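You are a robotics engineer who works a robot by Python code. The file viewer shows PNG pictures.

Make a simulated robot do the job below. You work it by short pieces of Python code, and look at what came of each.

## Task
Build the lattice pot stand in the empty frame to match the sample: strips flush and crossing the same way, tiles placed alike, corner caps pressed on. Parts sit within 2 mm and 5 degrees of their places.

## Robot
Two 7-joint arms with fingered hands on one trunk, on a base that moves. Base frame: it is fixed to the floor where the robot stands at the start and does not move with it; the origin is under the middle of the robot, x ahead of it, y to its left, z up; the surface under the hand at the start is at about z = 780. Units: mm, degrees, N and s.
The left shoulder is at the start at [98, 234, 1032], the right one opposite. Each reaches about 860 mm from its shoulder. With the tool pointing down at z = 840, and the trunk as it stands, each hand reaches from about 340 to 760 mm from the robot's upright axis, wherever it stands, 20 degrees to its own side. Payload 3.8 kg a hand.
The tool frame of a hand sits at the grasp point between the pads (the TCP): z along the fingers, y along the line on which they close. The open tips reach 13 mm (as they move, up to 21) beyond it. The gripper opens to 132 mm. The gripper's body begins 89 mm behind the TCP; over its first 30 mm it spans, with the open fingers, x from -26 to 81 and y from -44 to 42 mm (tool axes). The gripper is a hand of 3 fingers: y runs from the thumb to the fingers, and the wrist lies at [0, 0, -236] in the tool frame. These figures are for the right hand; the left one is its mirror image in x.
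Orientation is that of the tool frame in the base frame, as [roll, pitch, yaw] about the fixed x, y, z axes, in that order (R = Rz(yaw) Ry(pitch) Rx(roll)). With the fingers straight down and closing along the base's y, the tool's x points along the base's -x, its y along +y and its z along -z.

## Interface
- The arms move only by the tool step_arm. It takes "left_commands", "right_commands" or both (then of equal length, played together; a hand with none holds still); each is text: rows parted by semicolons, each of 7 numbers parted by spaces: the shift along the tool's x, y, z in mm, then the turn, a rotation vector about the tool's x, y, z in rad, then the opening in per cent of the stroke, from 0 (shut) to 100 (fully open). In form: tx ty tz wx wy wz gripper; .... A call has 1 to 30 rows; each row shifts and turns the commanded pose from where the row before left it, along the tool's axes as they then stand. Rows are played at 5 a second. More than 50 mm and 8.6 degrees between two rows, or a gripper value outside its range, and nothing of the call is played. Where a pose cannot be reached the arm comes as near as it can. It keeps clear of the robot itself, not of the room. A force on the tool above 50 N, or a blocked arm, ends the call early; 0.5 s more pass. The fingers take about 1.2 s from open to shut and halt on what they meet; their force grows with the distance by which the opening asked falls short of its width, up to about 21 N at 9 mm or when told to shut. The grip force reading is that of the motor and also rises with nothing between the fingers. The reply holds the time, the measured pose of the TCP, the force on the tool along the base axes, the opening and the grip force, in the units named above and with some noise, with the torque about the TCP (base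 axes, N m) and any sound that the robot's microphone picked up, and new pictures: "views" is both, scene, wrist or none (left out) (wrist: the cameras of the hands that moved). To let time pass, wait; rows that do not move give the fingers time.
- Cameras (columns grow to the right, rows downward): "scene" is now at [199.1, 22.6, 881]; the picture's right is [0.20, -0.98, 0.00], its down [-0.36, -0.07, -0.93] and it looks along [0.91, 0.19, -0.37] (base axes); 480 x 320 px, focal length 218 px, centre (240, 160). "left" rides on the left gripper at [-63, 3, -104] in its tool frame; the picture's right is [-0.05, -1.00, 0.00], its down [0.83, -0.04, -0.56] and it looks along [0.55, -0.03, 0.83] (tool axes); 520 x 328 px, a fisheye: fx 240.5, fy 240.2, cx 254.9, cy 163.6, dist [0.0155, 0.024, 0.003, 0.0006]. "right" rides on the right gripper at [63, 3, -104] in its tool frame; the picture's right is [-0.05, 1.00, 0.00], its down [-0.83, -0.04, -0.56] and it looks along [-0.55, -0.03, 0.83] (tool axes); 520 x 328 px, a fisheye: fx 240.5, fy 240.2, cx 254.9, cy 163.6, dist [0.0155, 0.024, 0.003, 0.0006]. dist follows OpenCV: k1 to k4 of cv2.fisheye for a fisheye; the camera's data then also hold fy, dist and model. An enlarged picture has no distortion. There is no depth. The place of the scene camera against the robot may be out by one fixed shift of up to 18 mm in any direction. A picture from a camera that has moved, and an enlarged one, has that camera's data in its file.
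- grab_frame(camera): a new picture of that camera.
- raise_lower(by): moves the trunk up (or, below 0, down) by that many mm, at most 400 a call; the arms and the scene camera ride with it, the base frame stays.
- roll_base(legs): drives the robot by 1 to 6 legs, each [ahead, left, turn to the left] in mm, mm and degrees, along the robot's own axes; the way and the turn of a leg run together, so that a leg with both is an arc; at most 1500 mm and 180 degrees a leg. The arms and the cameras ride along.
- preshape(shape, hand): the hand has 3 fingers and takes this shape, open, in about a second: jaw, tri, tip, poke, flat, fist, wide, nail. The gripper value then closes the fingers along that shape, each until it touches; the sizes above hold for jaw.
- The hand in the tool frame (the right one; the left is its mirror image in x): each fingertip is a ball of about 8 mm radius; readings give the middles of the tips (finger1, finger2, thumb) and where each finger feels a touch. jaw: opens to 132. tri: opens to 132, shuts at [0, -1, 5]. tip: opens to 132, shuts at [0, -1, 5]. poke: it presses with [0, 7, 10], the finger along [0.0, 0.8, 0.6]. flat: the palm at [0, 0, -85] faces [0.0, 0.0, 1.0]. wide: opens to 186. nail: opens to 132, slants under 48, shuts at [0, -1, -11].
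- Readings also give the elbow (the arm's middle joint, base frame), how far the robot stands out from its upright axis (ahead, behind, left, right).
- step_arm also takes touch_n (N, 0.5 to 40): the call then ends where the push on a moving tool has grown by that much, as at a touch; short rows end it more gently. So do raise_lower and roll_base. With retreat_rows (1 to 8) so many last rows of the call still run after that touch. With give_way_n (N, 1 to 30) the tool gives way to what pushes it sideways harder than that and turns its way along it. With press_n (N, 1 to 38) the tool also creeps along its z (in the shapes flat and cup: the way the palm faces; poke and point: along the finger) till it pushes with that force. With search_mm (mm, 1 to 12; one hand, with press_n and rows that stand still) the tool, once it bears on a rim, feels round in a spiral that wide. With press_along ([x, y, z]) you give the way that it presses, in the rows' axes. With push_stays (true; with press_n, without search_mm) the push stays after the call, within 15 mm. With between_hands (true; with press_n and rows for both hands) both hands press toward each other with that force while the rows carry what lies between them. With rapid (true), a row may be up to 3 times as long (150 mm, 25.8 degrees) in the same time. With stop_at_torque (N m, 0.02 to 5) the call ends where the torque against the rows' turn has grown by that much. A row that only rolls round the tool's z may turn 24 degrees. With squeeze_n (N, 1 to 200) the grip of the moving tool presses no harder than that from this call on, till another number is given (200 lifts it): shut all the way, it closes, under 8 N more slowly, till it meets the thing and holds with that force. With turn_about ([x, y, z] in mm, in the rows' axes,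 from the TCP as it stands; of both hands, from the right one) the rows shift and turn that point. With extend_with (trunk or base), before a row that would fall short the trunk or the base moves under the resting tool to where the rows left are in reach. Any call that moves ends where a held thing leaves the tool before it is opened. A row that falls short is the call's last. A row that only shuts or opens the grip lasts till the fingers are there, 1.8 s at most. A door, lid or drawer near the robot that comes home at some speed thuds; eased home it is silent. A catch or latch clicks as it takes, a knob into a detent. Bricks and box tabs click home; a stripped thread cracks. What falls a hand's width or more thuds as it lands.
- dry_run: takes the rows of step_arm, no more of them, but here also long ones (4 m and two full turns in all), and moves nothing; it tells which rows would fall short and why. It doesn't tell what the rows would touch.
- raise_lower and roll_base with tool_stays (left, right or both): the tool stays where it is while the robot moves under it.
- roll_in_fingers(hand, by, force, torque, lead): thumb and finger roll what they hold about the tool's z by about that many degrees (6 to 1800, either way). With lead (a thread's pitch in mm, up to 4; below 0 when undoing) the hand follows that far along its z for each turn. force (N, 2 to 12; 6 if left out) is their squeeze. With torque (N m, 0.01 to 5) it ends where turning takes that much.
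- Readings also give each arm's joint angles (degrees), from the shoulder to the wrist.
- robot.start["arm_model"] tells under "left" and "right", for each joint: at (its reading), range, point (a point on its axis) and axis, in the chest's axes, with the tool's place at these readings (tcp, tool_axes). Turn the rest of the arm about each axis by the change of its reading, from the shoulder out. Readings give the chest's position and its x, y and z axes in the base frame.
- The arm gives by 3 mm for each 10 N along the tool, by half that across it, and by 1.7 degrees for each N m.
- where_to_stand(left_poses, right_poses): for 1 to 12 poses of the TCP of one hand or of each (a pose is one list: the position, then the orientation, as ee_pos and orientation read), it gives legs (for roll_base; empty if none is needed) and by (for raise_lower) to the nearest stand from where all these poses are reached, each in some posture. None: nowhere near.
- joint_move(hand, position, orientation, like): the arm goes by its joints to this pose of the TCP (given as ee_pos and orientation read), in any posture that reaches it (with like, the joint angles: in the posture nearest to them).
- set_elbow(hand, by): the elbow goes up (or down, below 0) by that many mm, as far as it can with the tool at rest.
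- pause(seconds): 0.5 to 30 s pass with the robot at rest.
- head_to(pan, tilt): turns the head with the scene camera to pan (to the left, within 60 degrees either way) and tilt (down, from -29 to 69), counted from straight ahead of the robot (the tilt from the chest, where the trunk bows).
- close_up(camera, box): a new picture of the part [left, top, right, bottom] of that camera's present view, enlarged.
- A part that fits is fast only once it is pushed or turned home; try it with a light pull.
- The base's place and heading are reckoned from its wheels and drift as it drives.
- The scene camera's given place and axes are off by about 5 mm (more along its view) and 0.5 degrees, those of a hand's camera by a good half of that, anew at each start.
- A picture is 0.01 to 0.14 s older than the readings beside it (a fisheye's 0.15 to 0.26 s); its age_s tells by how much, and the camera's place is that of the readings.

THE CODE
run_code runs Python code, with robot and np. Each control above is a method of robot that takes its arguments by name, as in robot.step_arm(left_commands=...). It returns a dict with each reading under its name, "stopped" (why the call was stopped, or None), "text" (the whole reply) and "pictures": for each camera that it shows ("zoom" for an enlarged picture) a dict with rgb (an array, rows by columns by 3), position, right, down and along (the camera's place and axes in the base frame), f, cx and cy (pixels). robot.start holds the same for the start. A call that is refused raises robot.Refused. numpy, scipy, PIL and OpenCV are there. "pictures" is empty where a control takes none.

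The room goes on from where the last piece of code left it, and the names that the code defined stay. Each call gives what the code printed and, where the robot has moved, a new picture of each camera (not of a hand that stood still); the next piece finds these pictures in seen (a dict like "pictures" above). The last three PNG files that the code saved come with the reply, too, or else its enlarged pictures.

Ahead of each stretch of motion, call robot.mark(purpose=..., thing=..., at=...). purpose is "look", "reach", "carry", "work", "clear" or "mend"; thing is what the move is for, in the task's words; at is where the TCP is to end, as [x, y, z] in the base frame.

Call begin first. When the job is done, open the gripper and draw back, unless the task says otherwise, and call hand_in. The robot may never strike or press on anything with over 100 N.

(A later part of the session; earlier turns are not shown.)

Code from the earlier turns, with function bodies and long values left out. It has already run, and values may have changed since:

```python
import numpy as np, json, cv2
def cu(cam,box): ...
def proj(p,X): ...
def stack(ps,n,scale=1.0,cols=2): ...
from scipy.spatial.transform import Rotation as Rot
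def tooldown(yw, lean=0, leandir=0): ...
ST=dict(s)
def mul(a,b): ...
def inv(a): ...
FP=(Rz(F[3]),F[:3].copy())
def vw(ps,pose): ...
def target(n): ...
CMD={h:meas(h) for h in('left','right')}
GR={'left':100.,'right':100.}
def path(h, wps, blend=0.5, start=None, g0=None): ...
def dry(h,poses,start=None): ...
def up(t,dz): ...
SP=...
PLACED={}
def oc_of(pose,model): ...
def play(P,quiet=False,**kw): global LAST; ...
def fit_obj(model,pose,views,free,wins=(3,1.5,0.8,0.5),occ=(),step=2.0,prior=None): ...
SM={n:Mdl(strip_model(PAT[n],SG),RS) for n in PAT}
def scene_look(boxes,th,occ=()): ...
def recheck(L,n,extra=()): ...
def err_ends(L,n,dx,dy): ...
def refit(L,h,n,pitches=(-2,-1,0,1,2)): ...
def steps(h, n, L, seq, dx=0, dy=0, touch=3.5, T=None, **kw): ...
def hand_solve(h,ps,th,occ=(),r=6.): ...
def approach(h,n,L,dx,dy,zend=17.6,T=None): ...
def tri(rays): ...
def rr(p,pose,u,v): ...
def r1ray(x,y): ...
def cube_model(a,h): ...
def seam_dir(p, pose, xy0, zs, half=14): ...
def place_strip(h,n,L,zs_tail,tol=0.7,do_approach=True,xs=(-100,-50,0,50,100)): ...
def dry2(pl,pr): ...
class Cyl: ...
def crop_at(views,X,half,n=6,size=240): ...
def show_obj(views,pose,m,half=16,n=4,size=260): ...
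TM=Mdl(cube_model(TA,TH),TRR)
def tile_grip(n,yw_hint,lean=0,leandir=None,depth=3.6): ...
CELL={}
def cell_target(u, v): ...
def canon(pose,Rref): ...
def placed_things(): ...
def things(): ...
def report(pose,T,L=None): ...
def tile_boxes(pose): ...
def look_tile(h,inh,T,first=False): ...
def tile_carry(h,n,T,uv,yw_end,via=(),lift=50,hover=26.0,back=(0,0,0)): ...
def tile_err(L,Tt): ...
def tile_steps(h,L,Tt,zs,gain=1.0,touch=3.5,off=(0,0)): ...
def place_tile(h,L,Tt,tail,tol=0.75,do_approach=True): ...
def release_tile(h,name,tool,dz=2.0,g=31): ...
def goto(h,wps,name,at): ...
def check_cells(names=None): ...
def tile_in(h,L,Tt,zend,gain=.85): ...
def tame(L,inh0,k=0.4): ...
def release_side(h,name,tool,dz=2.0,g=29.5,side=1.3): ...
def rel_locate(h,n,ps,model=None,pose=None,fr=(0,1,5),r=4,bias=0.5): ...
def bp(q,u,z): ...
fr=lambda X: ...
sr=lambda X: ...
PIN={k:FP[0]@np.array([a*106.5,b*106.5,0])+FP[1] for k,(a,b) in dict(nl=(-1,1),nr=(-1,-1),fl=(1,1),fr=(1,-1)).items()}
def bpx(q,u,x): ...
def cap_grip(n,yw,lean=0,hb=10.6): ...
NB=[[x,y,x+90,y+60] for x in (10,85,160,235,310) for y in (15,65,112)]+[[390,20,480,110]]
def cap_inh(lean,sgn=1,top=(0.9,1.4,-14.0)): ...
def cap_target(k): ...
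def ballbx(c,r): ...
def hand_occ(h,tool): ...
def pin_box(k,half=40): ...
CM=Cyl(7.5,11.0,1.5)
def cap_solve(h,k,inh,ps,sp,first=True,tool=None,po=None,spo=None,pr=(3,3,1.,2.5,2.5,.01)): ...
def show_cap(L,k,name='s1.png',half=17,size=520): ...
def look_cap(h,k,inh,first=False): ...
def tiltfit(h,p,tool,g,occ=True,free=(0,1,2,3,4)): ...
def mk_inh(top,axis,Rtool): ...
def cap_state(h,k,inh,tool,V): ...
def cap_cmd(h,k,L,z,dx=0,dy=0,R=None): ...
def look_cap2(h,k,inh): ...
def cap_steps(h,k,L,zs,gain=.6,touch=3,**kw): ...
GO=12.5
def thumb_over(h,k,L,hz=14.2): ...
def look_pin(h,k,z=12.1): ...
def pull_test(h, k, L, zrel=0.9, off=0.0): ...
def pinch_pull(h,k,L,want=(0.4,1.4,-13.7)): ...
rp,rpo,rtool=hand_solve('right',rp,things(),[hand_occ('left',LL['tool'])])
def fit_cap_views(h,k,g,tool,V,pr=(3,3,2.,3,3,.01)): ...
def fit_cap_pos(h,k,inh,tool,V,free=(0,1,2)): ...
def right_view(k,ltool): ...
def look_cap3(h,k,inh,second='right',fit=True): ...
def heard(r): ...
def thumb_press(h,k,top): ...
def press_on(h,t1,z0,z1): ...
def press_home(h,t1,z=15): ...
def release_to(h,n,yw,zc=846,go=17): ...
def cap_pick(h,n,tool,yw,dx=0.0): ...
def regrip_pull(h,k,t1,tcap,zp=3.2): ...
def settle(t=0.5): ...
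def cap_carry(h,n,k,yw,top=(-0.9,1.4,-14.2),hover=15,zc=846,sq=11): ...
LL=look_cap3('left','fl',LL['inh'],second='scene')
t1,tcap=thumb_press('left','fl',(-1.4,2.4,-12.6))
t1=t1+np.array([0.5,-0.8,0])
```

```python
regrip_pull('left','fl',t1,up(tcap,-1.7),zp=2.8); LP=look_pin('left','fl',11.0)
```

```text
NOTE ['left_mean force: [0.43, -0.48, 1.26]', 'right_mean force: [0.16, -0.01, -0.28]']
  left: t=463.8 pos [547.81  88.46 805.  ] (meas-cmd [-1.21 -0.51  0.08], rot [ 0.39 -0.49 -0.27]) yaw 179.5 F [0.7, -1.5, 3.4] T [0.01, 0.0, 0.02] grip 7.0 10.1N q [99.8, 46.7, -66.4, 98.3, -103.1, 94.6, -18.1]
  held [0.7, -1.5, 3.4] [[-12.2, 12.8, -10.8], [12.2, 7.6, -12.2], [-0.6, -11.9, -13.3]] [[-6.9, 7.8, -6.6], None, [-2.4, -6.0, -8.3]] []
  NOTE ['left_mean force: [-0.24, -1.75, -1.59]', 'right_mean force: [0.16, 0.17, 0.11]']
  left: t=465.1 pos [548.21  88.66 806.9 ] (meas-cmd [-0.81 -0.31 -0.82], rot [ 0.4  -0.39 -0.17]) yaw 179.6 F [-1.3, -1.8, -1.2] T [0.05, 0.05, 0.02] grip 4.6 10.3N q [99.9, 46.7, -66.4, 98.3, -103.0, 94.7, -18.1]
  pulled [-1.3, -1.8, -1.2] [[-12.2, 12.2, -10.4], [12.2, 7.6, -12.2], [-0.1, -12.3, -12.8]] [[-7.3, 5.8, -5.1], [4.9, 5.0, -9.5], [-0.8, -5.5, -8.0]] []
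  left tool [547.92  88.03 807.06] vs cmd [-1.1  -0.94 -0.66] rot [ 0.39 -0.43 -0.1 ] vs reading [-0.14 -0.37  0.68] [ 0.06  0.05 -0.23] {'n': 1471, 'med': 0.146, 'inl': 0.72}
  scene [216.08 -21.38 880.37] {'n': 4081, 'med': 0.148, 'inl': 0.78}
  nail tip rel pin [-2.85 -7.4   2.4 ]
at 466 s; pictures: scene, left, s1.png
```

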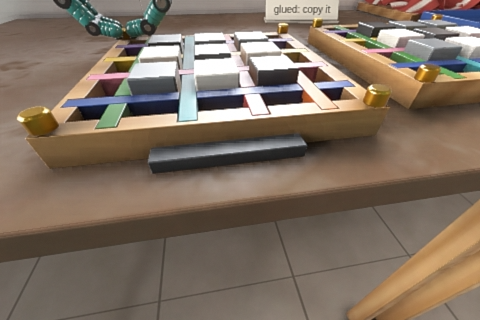

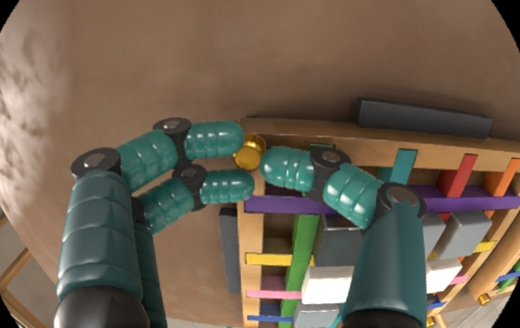

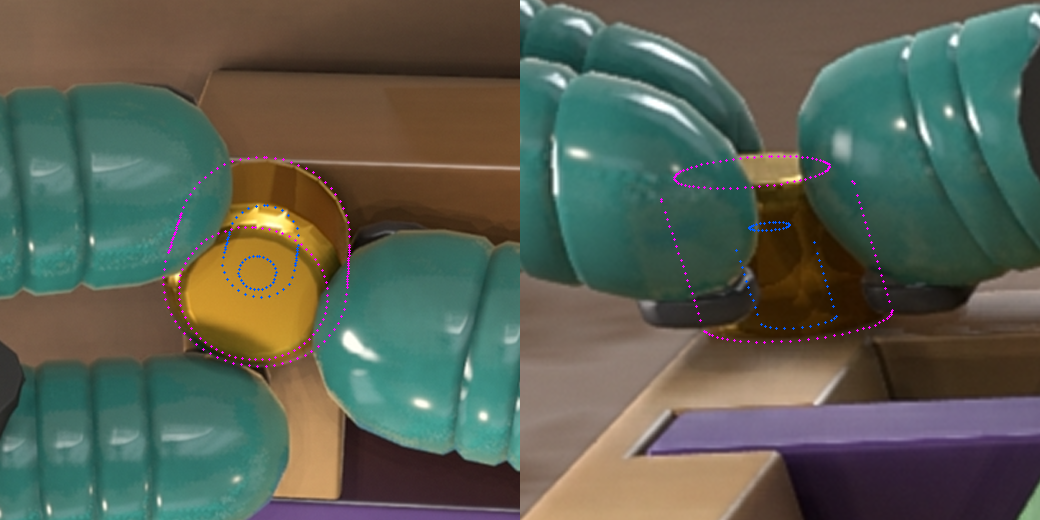

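```python
Rc,tc=CMD['left']; Rn=tooldown(190,0,0); inhN=mk_inh((0.3,1.9,-14.8),(0,0,-1),Rn); HN=mul((FP[0],up(PIN['nl'],12.1)),inv(inhN))
robot.mark(purpose='work',thing='corner cap',at=[float(v) for v in HN[1]])
P0=[(Rc,up(tc,-.5),GO*.5),(Rc,up(tc,-.5),GO),(Rc,up(tc,.5),GO*1.2)]
P=path('left',[(Rc,np.r_[tc[:2],836],15,90),(HN[0],np.r_[HN[1][:2],838],15,200),(HN[0],up(HN[1],18),15,50)],start=P0[-1][:2],g0=P0[-1][2])
d=dry('left',P); print(d); assert 'every' in d
r=play({'left':P0+P}); settle(); LP=look_pin('left','nl',12.1); print(mul(inv(LP['tool']),LP['pose'])[1])
```

```text
every row is in reach
  left: t=469.5 pos [338.11  80.26 823.6 ] (meas-cmd [0.77 1.67 1.08], rot [ 0.43 -0.13 -0.4 ]) yaw -170.4 F [-1.0, -0.1, 0.0] T [0.01, 0.01, 0.01] grip 18.9 0.0N q [94.7, 49.0, -62.7, 138.2, -96.1, 99.5, 27.6]
  left tool [338.87  79.33 824.73] vs cmd [1.53 0.74 2.22] rot [ 0.75  0.34 -0.57] vs reading [ 2.39 -1.27  1.58] [-0.44 -0.44 -0.16] {'n': 2049, 'med': 0.221, 'inl': 0.63}
  scene [215.99 -21.44 880.29] {'n': 3773, 'med': 0.164, 'inl': 0.78}
  nail tip rel pin [  3.35 -14.96  19.43]
[1.93 1.35 5.44]
at 470 s; pictures: scene, left, s1.png
```

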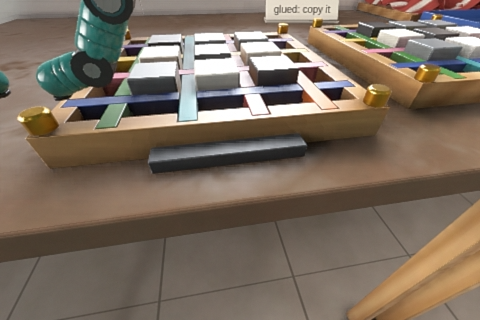

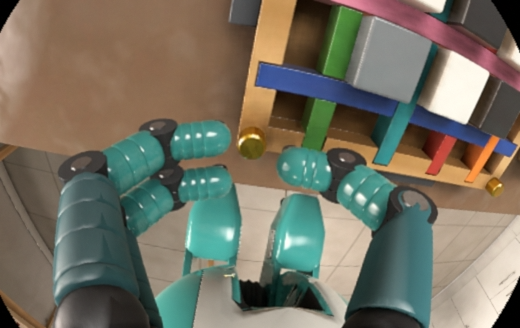

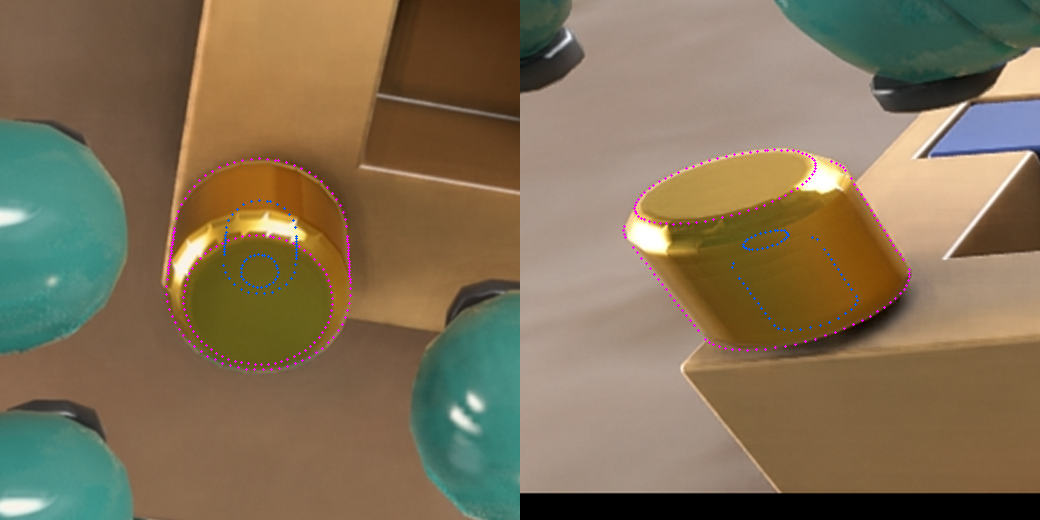

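```python
c=mul(inv(LP['tool']),LP['pose'])[1]; Rc,tc=CMD['left']; tg=tc+LP['tool'][0]@(c-np.array([0.7,1.9,-14.4]))
P=path('left',[(Rc,up(tg,14),15,30),(Rc,up(tg,2),15,35),(Rc,tg,15,15)],blend=.25)+[(Rc,tg,7)]+[(Rc,tg,0)]*6
r=play({'left':P},squeeze_n=3); print('held',ST['left_wrist_force'],ST['left_fingertips'],ST.get('left_touch'),heard(r)); settle()
pa=cu('scene',pin_box('nl')[0]); print(ST['left_grasp_force'],ST.get('left_touch'))
r=play({'left':[(Rc,up(tg,z),0) for z in (1,2,3,4,4,4)]}); print('pulled',ST['left_wrist_force'],ST['left_fingertips'],ST.get('left_touch'),heard(r)); settle()
LP=look_pin('left','nl',12.1); stack([pa,cu('scene',pin_box('nl')[0])],'s2.png')
```

```text
NOTE ['left_mean force: [0.25, -0.86, 3.36]', 'right_mean force: [0.0, -0.2, -0.16]']
  left: t=473.0 pos [335.71  79.36 802.2 ] (meas-cmd [-0.39  1.26 -0.48], rot [ 0.23 -0.16 -0.4 ]) yaw -170.4 F [-0.1, -1.5, 3.0] T [-0.03, 0.01, -0.02] grip 12.7 3.3N q [93.0, 48.9, -65.9, 138.2, -100.1, 97.6, 27.3]
held [-0.1, -1.5, 3.0] [[-11.9, 14.4, -10.8], [12.0, 13.5, -11.7], [0.0, -14.5, -13.4]] [[-6.8, 9.1, -4.1], None, [0.0, -12.9, -5.9]] []
3.8 [[-6.3, 9.5, -4.2], None, [-0.9, -12.4, -6.0]]
  NOTE ['stopped in row 4 (left hand): the held thing left the tool; the commanded pose is now the measured one']
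  STOPPED stopped in row 4 (left hand): the held thing left the tool; the commanded pose is now the measured one
  left: t=474.7 pos [335.41  78.76 804.6 ] (meas-cmd [-0.69  0.66 -2.08], rot [ 0.35 -0.24 -0.4 ]) yaw -170.4 F [0.3, -0.2, 0.0] T [0.0, 0.01, -0.01] grip 10.3 3.6N q [93.3, 48.8, -65.7, 138.2, -99.6, 97.9, 27.4]
pulled [0.3, -0.2, 0.0] [[-11.4, 12.0, -11.9], [11.9, 11.2, -11.3], [-0.1, -13.8, -12.4]] [None, None, [0.5, -6.2, -11.4]] []
  left tool [336.52  78.48 805.94] vs cmd [ 1.11 -0.29  1.34] rot [ 0.35  1.11 -0.2 ] vs reading [ 2.66 -1.14  1.03] [-0.95 -0.54 -0.08] {'n': 1519, 'med': 0.187, 'inl': 0.71}
  scene [216.05 -21.42 881.13] {'n': 3290, 'med': 0.153, 'inl': 0.76}
  nail tip rel pin [  0.82 -10.09   1.2 ]
at 475 s; pictures: scene, left, s1.png, s2.png
```

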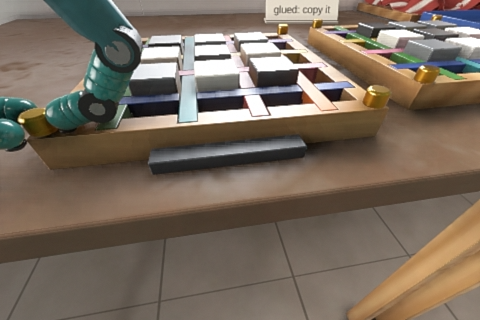

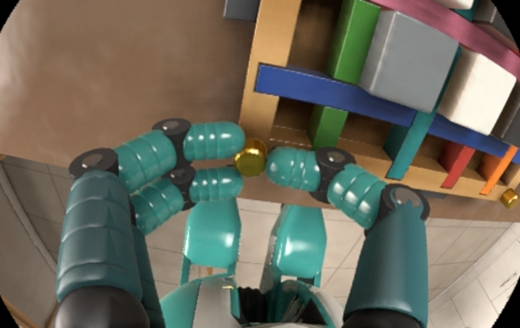

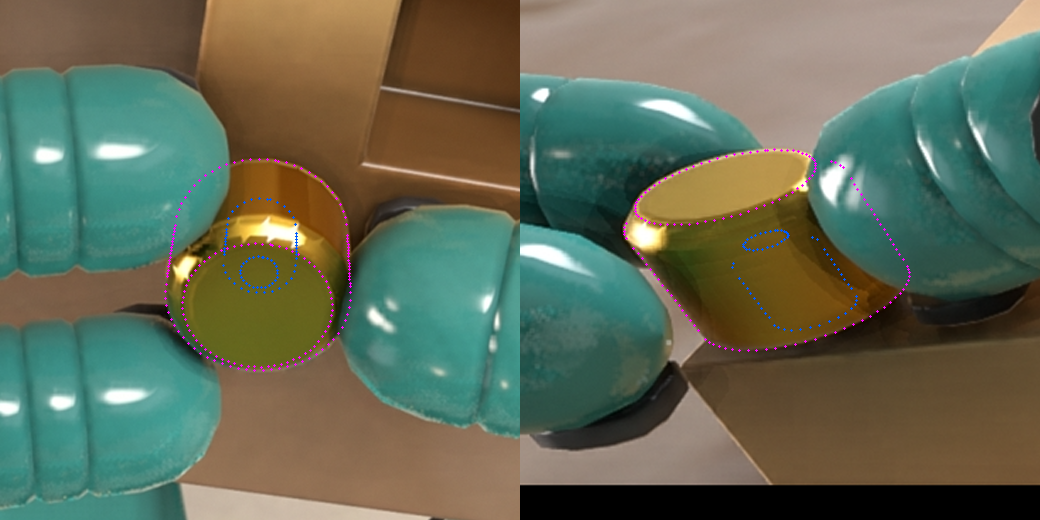

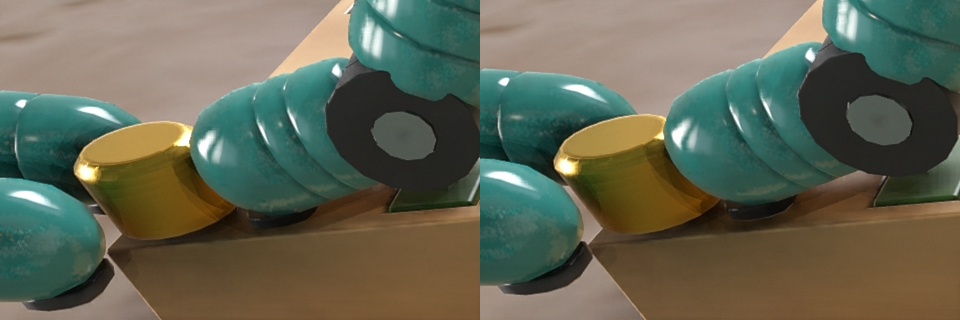

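```python
Rc=tooldown(190,0,0); Rc=CMD['left'][0]; tg=up(CMD['left'][1],0.5)
r=play({'left':[(Rc,tg,0)]*6},squeeze_n=5); print('held',ST['left_wrist_force'],ST['left_fingertips'],ST.get('left_touch'),heard(r)); settle()
pa=cu('scene',pin_box('nl')[0]); print(ST['left_grasp_force'],ST.get('left_touch'))
if sum(x is not None for x in ST['left_touch'])>=2:
    r=play({'left':[(Rc,up(tg,z),0) for z in (1,2,3,3.8,3.8,3.8)]}); print('pulled',ST['left_wrist_force'],ST['left_fingertips'],ST.get('left_touch'),heard(r)); settle()
LP=look_pin('left','nl',12.1); stack([pa,cu('scene',pin_box('nl')[0])],'s2.png')
```

```text
NOTE ['left_mean force: [0.38, -1.36, 0.48]', 'right_mean force: [-0.23, -0.02, 0.1]']
  left: t=476.5 pos [335.61  78.46 804.8 ] (meas-cmd [ 0.2 -0.3 -0.3], rot [0. 0. 0.]) yaw -170.4 F [0.7, -1.2, 0.7] T [0.04, -0.02, 0.0] grip 8.5 2.7N q [93.3, 48.8, -65.7, 138.1, -99.6, 97.9, 27.4]
held [0.7, -1.2, 0.7] [[-11.6, 11.9, -10.8], [11.9, 11.8, -11.0], [-0.2, -13.2, -11.7]] [[-7.2, 7.0, -8.9], None, [-0.1, -5.8, -11.9]] []
3.0 [[-7.4, 6.9, -7.8], None, [0.7, -6.1, -12.6]]
  NOTE ['left_mean force: [2.25, -1.08, -1.32]', 'right_mean force: [-0.3, -0.12, 0.11]']
  left: t=478.6 pos [335.71  80.06 808.1 ] (meas-cmd [ 0.3  1.3 -0.8], rot [ 0.02 -0.1  -0.  ]) yaw -170.4 F [2.8, -0.3, 0.5] T [-0.02, 0.01, 0.03] grip 6.1 5.3N q [93.7, 48.8, -65.2, 138.3, -98.9, 98.1, 27.6]
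pulled [2.8, -0.3, 0.5] [[-11.6, 11.9, -10.8], [11.4, 9.6, -10.6], [-0.5, -11.2, -12.7]] [[-7.7, 5.6, -5.9], None, [0.7, -6.1, -9.6]] []
  left tool [336.96  78.15 810.11] vs cmd [ 1.56 -0.61  1.22] rot [ 0.35  1.07 -0.17] vs reading [ 3.32 -1.55  0.26] [-0.92 -0.43 -0.09] {'n': 1635, 'med': 0.191, 'inl': 0.68}
  scene [216.58 -21.54 880.79] {'n': 3389, 'med': 0.156, 'inl': 0.76}
  nail tip rel pin [ 1.34 -7.81  5.71]
at 479 s; pictures: scene, left, s1.png, s2.png
```

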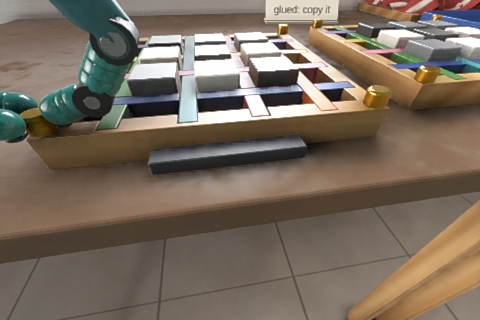

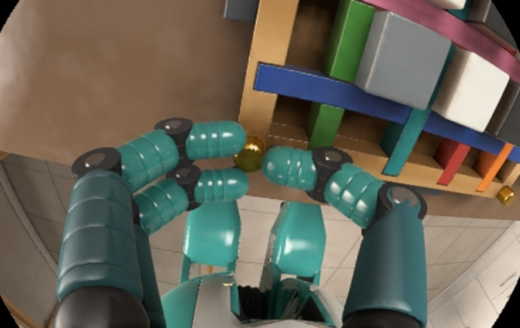

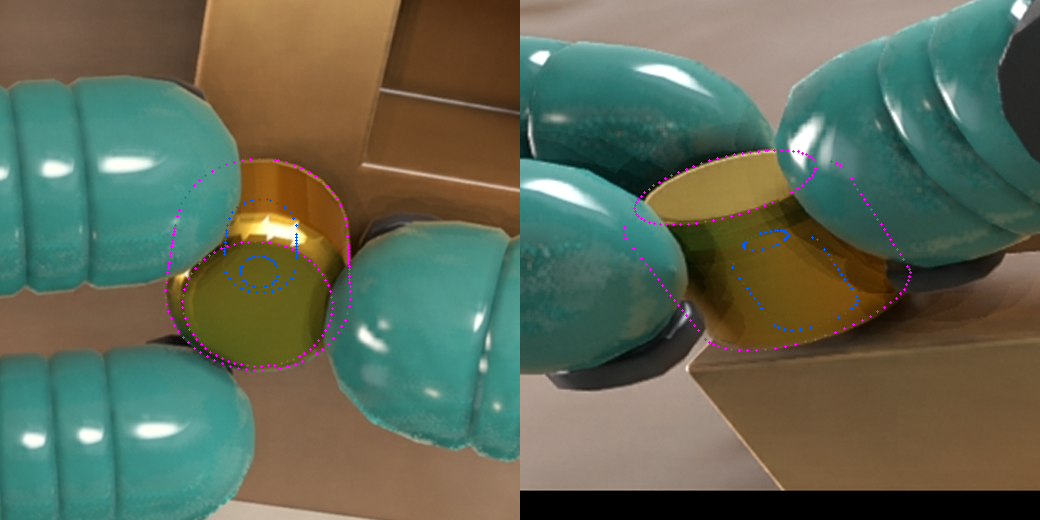

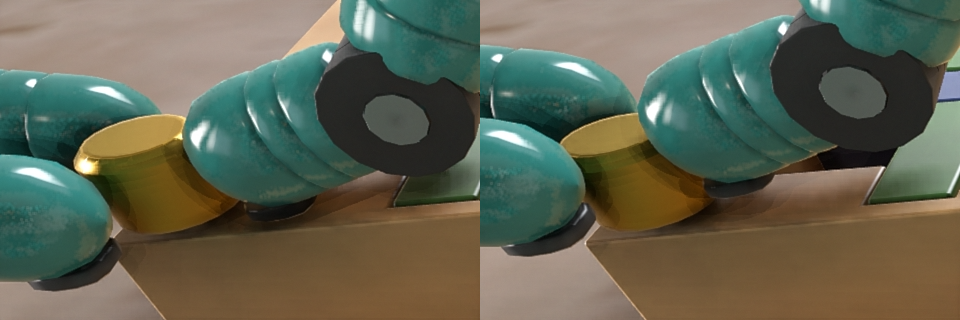

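```python
Rc,tc=CMD['left']; Rf=tooldown(262,0,0); tf=np.array([440,135,935.])
robot.mark(purpose='clear',thing='lattice pot stand',at=[float(v) for v in tf])
P0=[(Rc,tc,GO*.6),(Rc,up(tc,.3),GO*1.1),(Rc,up(tc,1.5),GO*1.3)]
P=path('left',[(Rc,up(tc,32)+[4,2,0],25,90),(Rf,tf,100,150)],start=P0[-1][:2],g0=P0[-1][2])
d=dry('left',P); print(d); assert 'every' in d
PR=[(*CMD['right'],g) for g in np.linspace(GR['right'],100,8)[1:]]
r=play({'left':P0+P,'right':PR}); settle(); print(heard(r))
a=cu('left',[130,40,390,300]); b=cu('right',[70,0,430,260]); stack([a,b],'s1.png',scale=1.4)
```

```text
every row is in reach
  left: t=483.7 pos [439.81 135.96 933.9 ] (meas-cmd [-0.19  0.96 -1.1 ], rot [-0.24  0.44  0.3 ]) yaw -97.7 F [0.6, 0.4, 0.5] T [0.02, 0.06, -0.01] grip 132.0 0.0N q [107.7, 64.7, -56.6, 121.1, -77.9, 100.8, 74.8]
  right: t=483.7 pos [ 500.31 -292.54  903.6 ] (meas-cmd [ 0.31 -2.54 -1.4 ], rot [ 0.22 -0.03  0.1 ]) yaw -124.9 F [0.3, -1.1, 0.0] T [-0.03, 0.01, -0.03] grip 131.8 0.1N q [90.7, 83.7, -49.5, 111.2, 97.0, -97.4, -94.1]
[]
at 484 s; pictures: scene, right, left, s1.png
```

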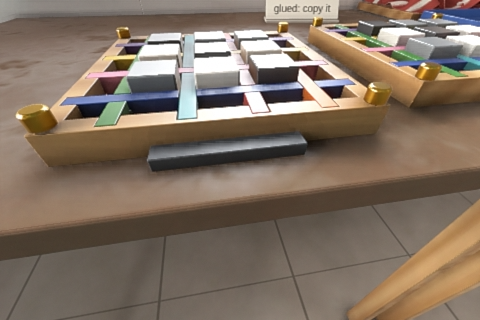

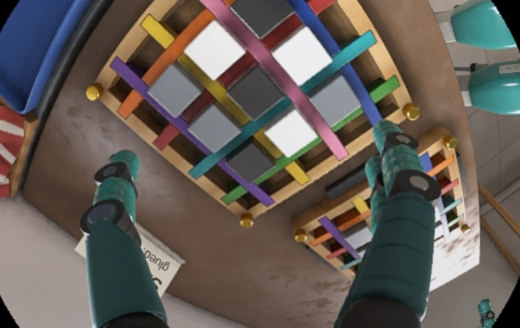

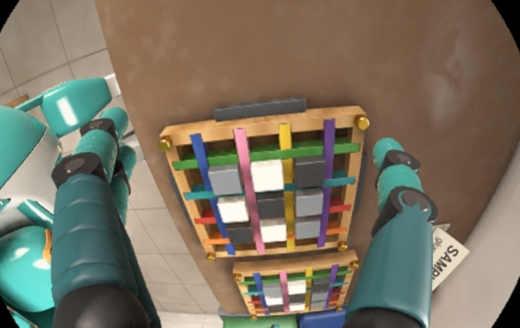

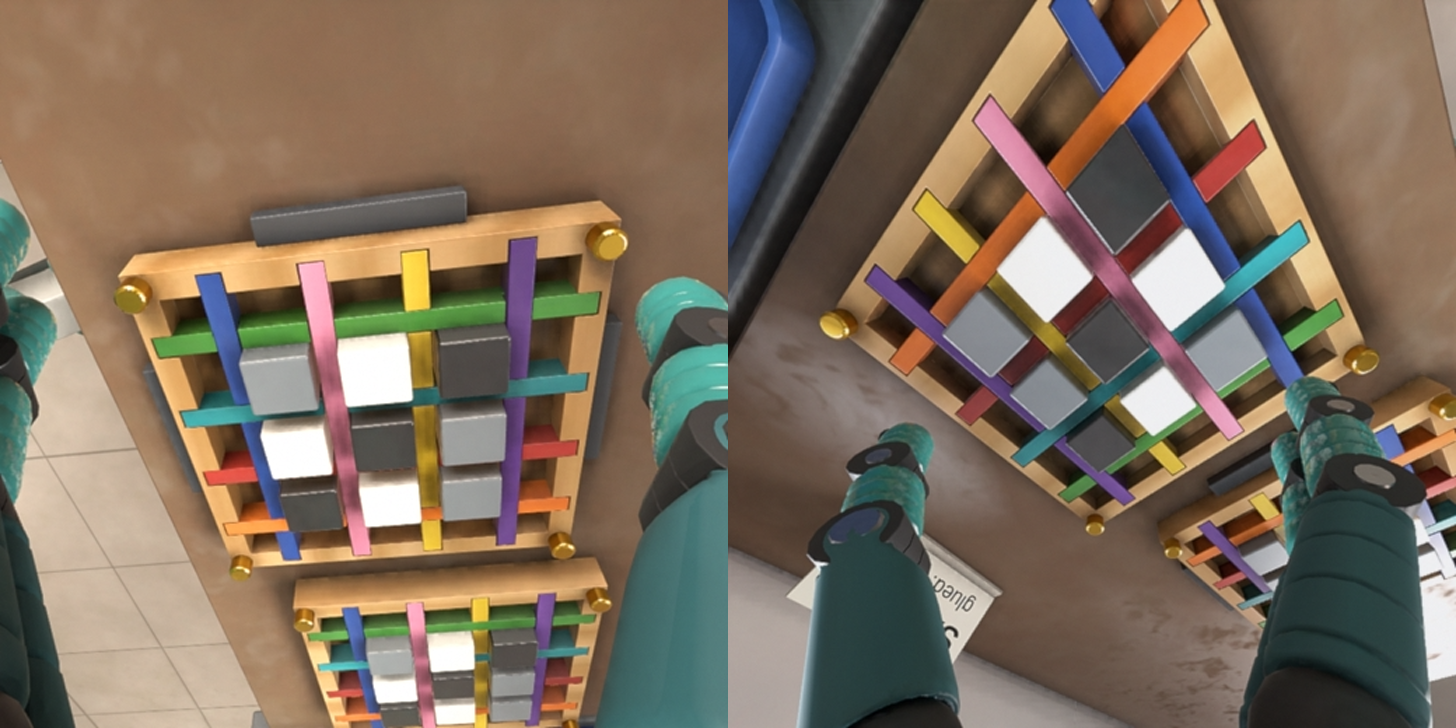

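```python
def topview(V,pose,n=620,half=122):
    g=np.linspace(half,-half,n); U,W_=np.meshgrid(g,g,indexing='ij'); X=np.stack([U,W_,0*U],-1).reshape(-1,3)@pose[0].T+pose[1]
    out=np.zeros((n*n,3),np.uint8); done=np.zeros(n*n,bool)
    for p,q in V:
        u=proj(q,X); h,w=p['rgb'].shape[:2]; ok=(u[:,0]>1)&(u[:,0]<w-2)&(u[:,1]>1)&(u[:,1]<h-2)&~done&((X-q['position'])@q['along']>0)
        im=cv2.remap(p['rgb'],u[:,0].reshape(n,n).astype('f'),u[:,1].reshape(n,n).astype('f'),cv2.INTER_LINEAR).reshape(-1,3); out[ok]=im[ok]; done|=ok
    return out.reshape(n,n,3)
lb=[[x,y,x+110,y+90] for x in (145,210,275) for y in (85,150,195)]
lp=[cu('left',b) for b in lb]; lp,lpo,lt=hand_solve('left',lp,placed_things()); VL=vw(lp,lpo)
rp=[cu('right',[x,y,x+140,y+110]) for x in (70,190,300) for y in (0,70,140)]; VR=vw(rp,rpo)
sp,spo=scene_look(NB,placed_things()); VS=vw(sp,spo)
for n in CELL:
    oc=[oc_of(*x) for x in placed_things() if x[0] is not CELL[n]]
    p_,st=fit_obj(TM,CELL[n],VS+VL,range(6),occ=oc,wins=(2,1,.7),step=1.5); rel=mul(inv(CELL[n]),p_); print(n,rel[1],np.degrees(Rot.from_matrix(rel[0]).as_rotvec()),st)
for n in PLACED:
    oc=[oc_of(*x) for x in placed_things() if x[0] is not PLACED[n]]
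    p_,st=fit_obj(SM[n],PLACED[n],VS+VL,[0,1,2,4,5],occ=oc,wins=(1.5,1,.7),step=1.5); rel=mul(inv(target(n)),p_); print(n,rel[1],np.degrees(Rot.from_matrix(rel[0]).as_rotvec()),st)
for k in PIN:
    v=vw([cu('scene',pin_box(k)[0])],spo); p_,st=fit_obj(CM,cap_target(k),v+VL,[0,1,2],wins=(1.5,1,.7),step=1.); print(k,mul(inv(cap_target(k)),p_)[1],st)
stack([topview(VL,FP),topview(VR,SP)],'s1.png')
```

```text
left tool [440.98 134.6  934.62] vs cmd [ 0.98 -0.4  -0.38] rot [-0.11  0.59  0.24] vs reading [ 1.96 -0.73  0.04] [ 0.04 -0.08 -0.21] {'n': 9332, 'med': 0.215, 'inl': 0.61}
  scene [215.82 -21.16 878.93] {'n': 3422, 'med': 0.125, 'inl': 0.79}
d1 [-0.15  0.1   0.05] [-0.22  0.74 -0.48] {'n': 372, 'med': 0.087, 'inl': 0.91}
w3 [-0.39  0.24 -0.27] [-2.75  0.27  0.09] {'n': 422, 'med': 0.068, 'inl': 0.9}
g2 [ 0.18  0.   -0.16] [-2.65  0.47 -0.14] {'n': 493, 'med': 0.079, 'inl': 0.89}
g3 [-0.76  1.07  0.19] [-2.29  0.53 -0.19] {'n': 523, 'med': 0.13, 'inl': 0.82}
w2 [0.01 0.57 0.14] [-0.    0.73  0.06] {'n': 380, 'med': 0.07, 'inl': 0.98}
d3 [ 0.25 -0.11  0.08] [-0.43  0.98  0.18] {'n': 573, 'med': 0.122, 'inl': 0.75}
w1 [-0.6   0.6  -0.36] [-3.16  0.25  0.6 ] {'n': 577, 'med': 0.128, 'inl': 0.79}
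d2 [0.39 0.07 0.06] [-0.35  0.71 -0.39] {'n': 500, 'med': 0.101, 'inl': 0.78}
g1 [-0.81  1.28  0.12] [-2.8   0.07  0.21] {'n': 546, 'med': 0.091, 'inl': 0.84}
red [0.61 0.02 0.09] [ 0.   -0.18 -0.02] {'n': 823, 'med': 0.155, 'inl': 0.72}
yellow [0.11 0.04 0.05] [ 0.    0.   -0.02] {'n': 891, 'med': 0.132, 'inl': 0.82}
green [0.11 0.44 0.18] [0.   0.03 0.07] {'n': 1357, 'med': 0.213, 'inl': 0.66}
blue [0.06 0.24 0.12] [0.   0.03 0.01] {'n': 1048, 'med': 0.106, 'inl': 0.82}
orange [0.01 0.83 0.9 ] [-0.   -0.49  0.64] {'n': 612, 'med': 0.165, 'inl': 0.62}
purple [-0.19 -0.51  0.21] [ 0.    0.03 -0.03] {'n': 608, 'med': 0.091, 'inl': 0.88}
teal [ 0.16 -0.08  0.24] [-0.   -0.02  0.19] {'n': 928, 'med': 0.118, 'inl': 0.72}
pink [ 0.24 -0.55  0.04] [ 0.   -0.01  0.01] {'n': 946, 'med': 0.132, 'inl': 0.82}
nl [-0.04 -0.12  1.13] {'n': 445, 'med': 0.148, 'inl': 0.72}
nr [-0.08  0.04  0.24] {'n': 394, 'med': 0.168, 'inl': 0.68}
fl [0.08 0.13 0.2 ] {'n': 302, 'med': 0.137, 'inl': 0.79}
fr [-0.13  0.23  0.2 ] {'n': 439, 'med': 0.163, 'inl': 0.74}
at 484 s; pictures: s1.png
```

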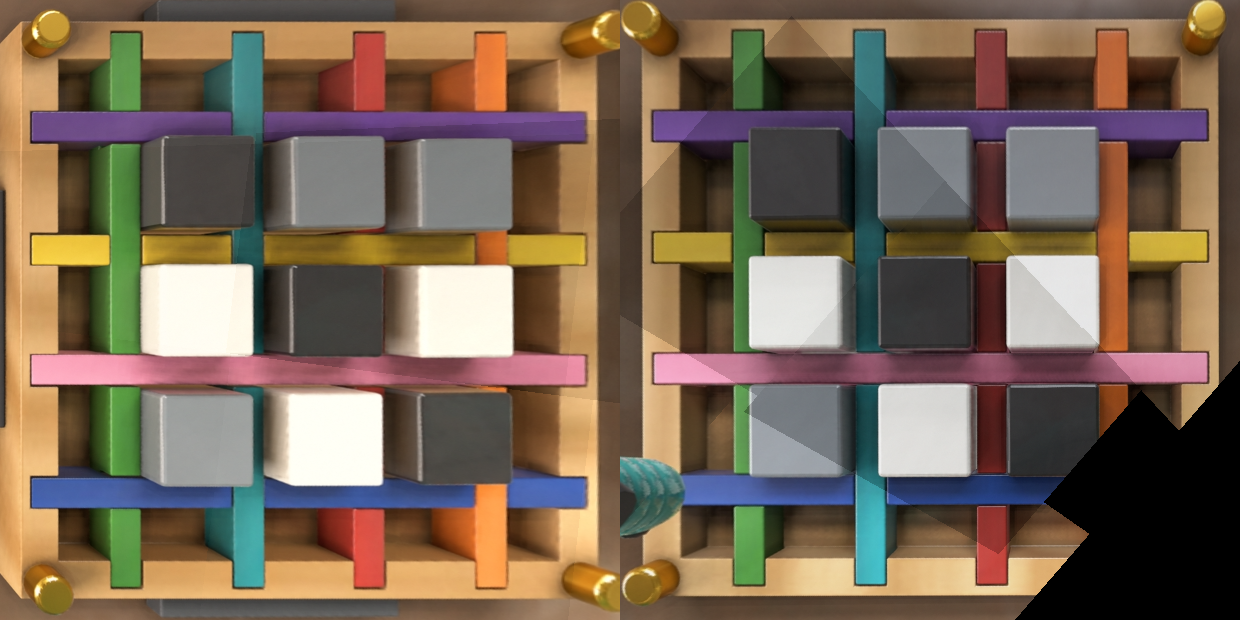

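```python
n='orange'; oc=[oc_of(*x) for x in placed_things() if x[0] is not PLACED[n]]
sp2=[cu('scene',b) for b in ([280,70,360,124],[235,15,315,69])]; V2=vw(sp2,spo)
p_,st=fit_obj(SM[n],target(n),V2,[2,4],occ=oc,wins=(1.2,.8,.5),step=1.); rel=mul(inv(target(n)),p_); print(rel[1],np.degrees(Rot.from_matrix(rel[0]).as_rotvec()),st)
stack(sp2+[cu('left',[195,215,282,270]),cu('left',[290,205,377,260])],'s1.png',scale=1.2)
```

```text
[0.   0.   0.29] [ 0.   -0.01  0.  ] {'n': 136, 'med': 0.034, 'inl': 0.98}
at 484 s; pictures: s1.png
```

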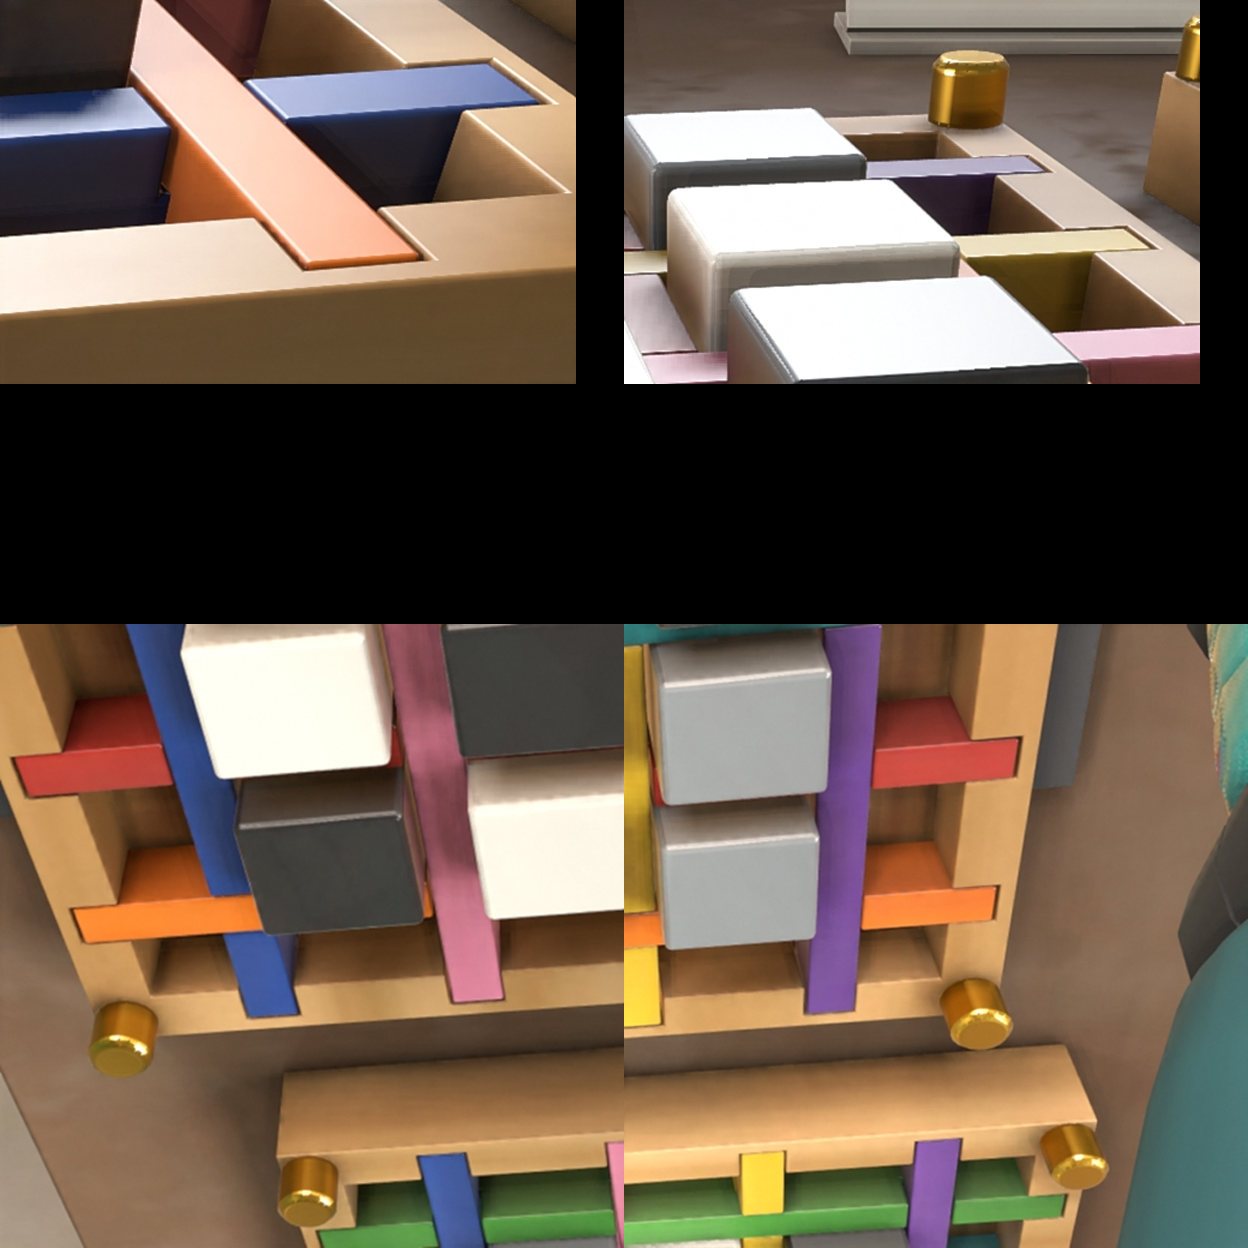

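Request:
hand_in()

```text
Handed in.
```

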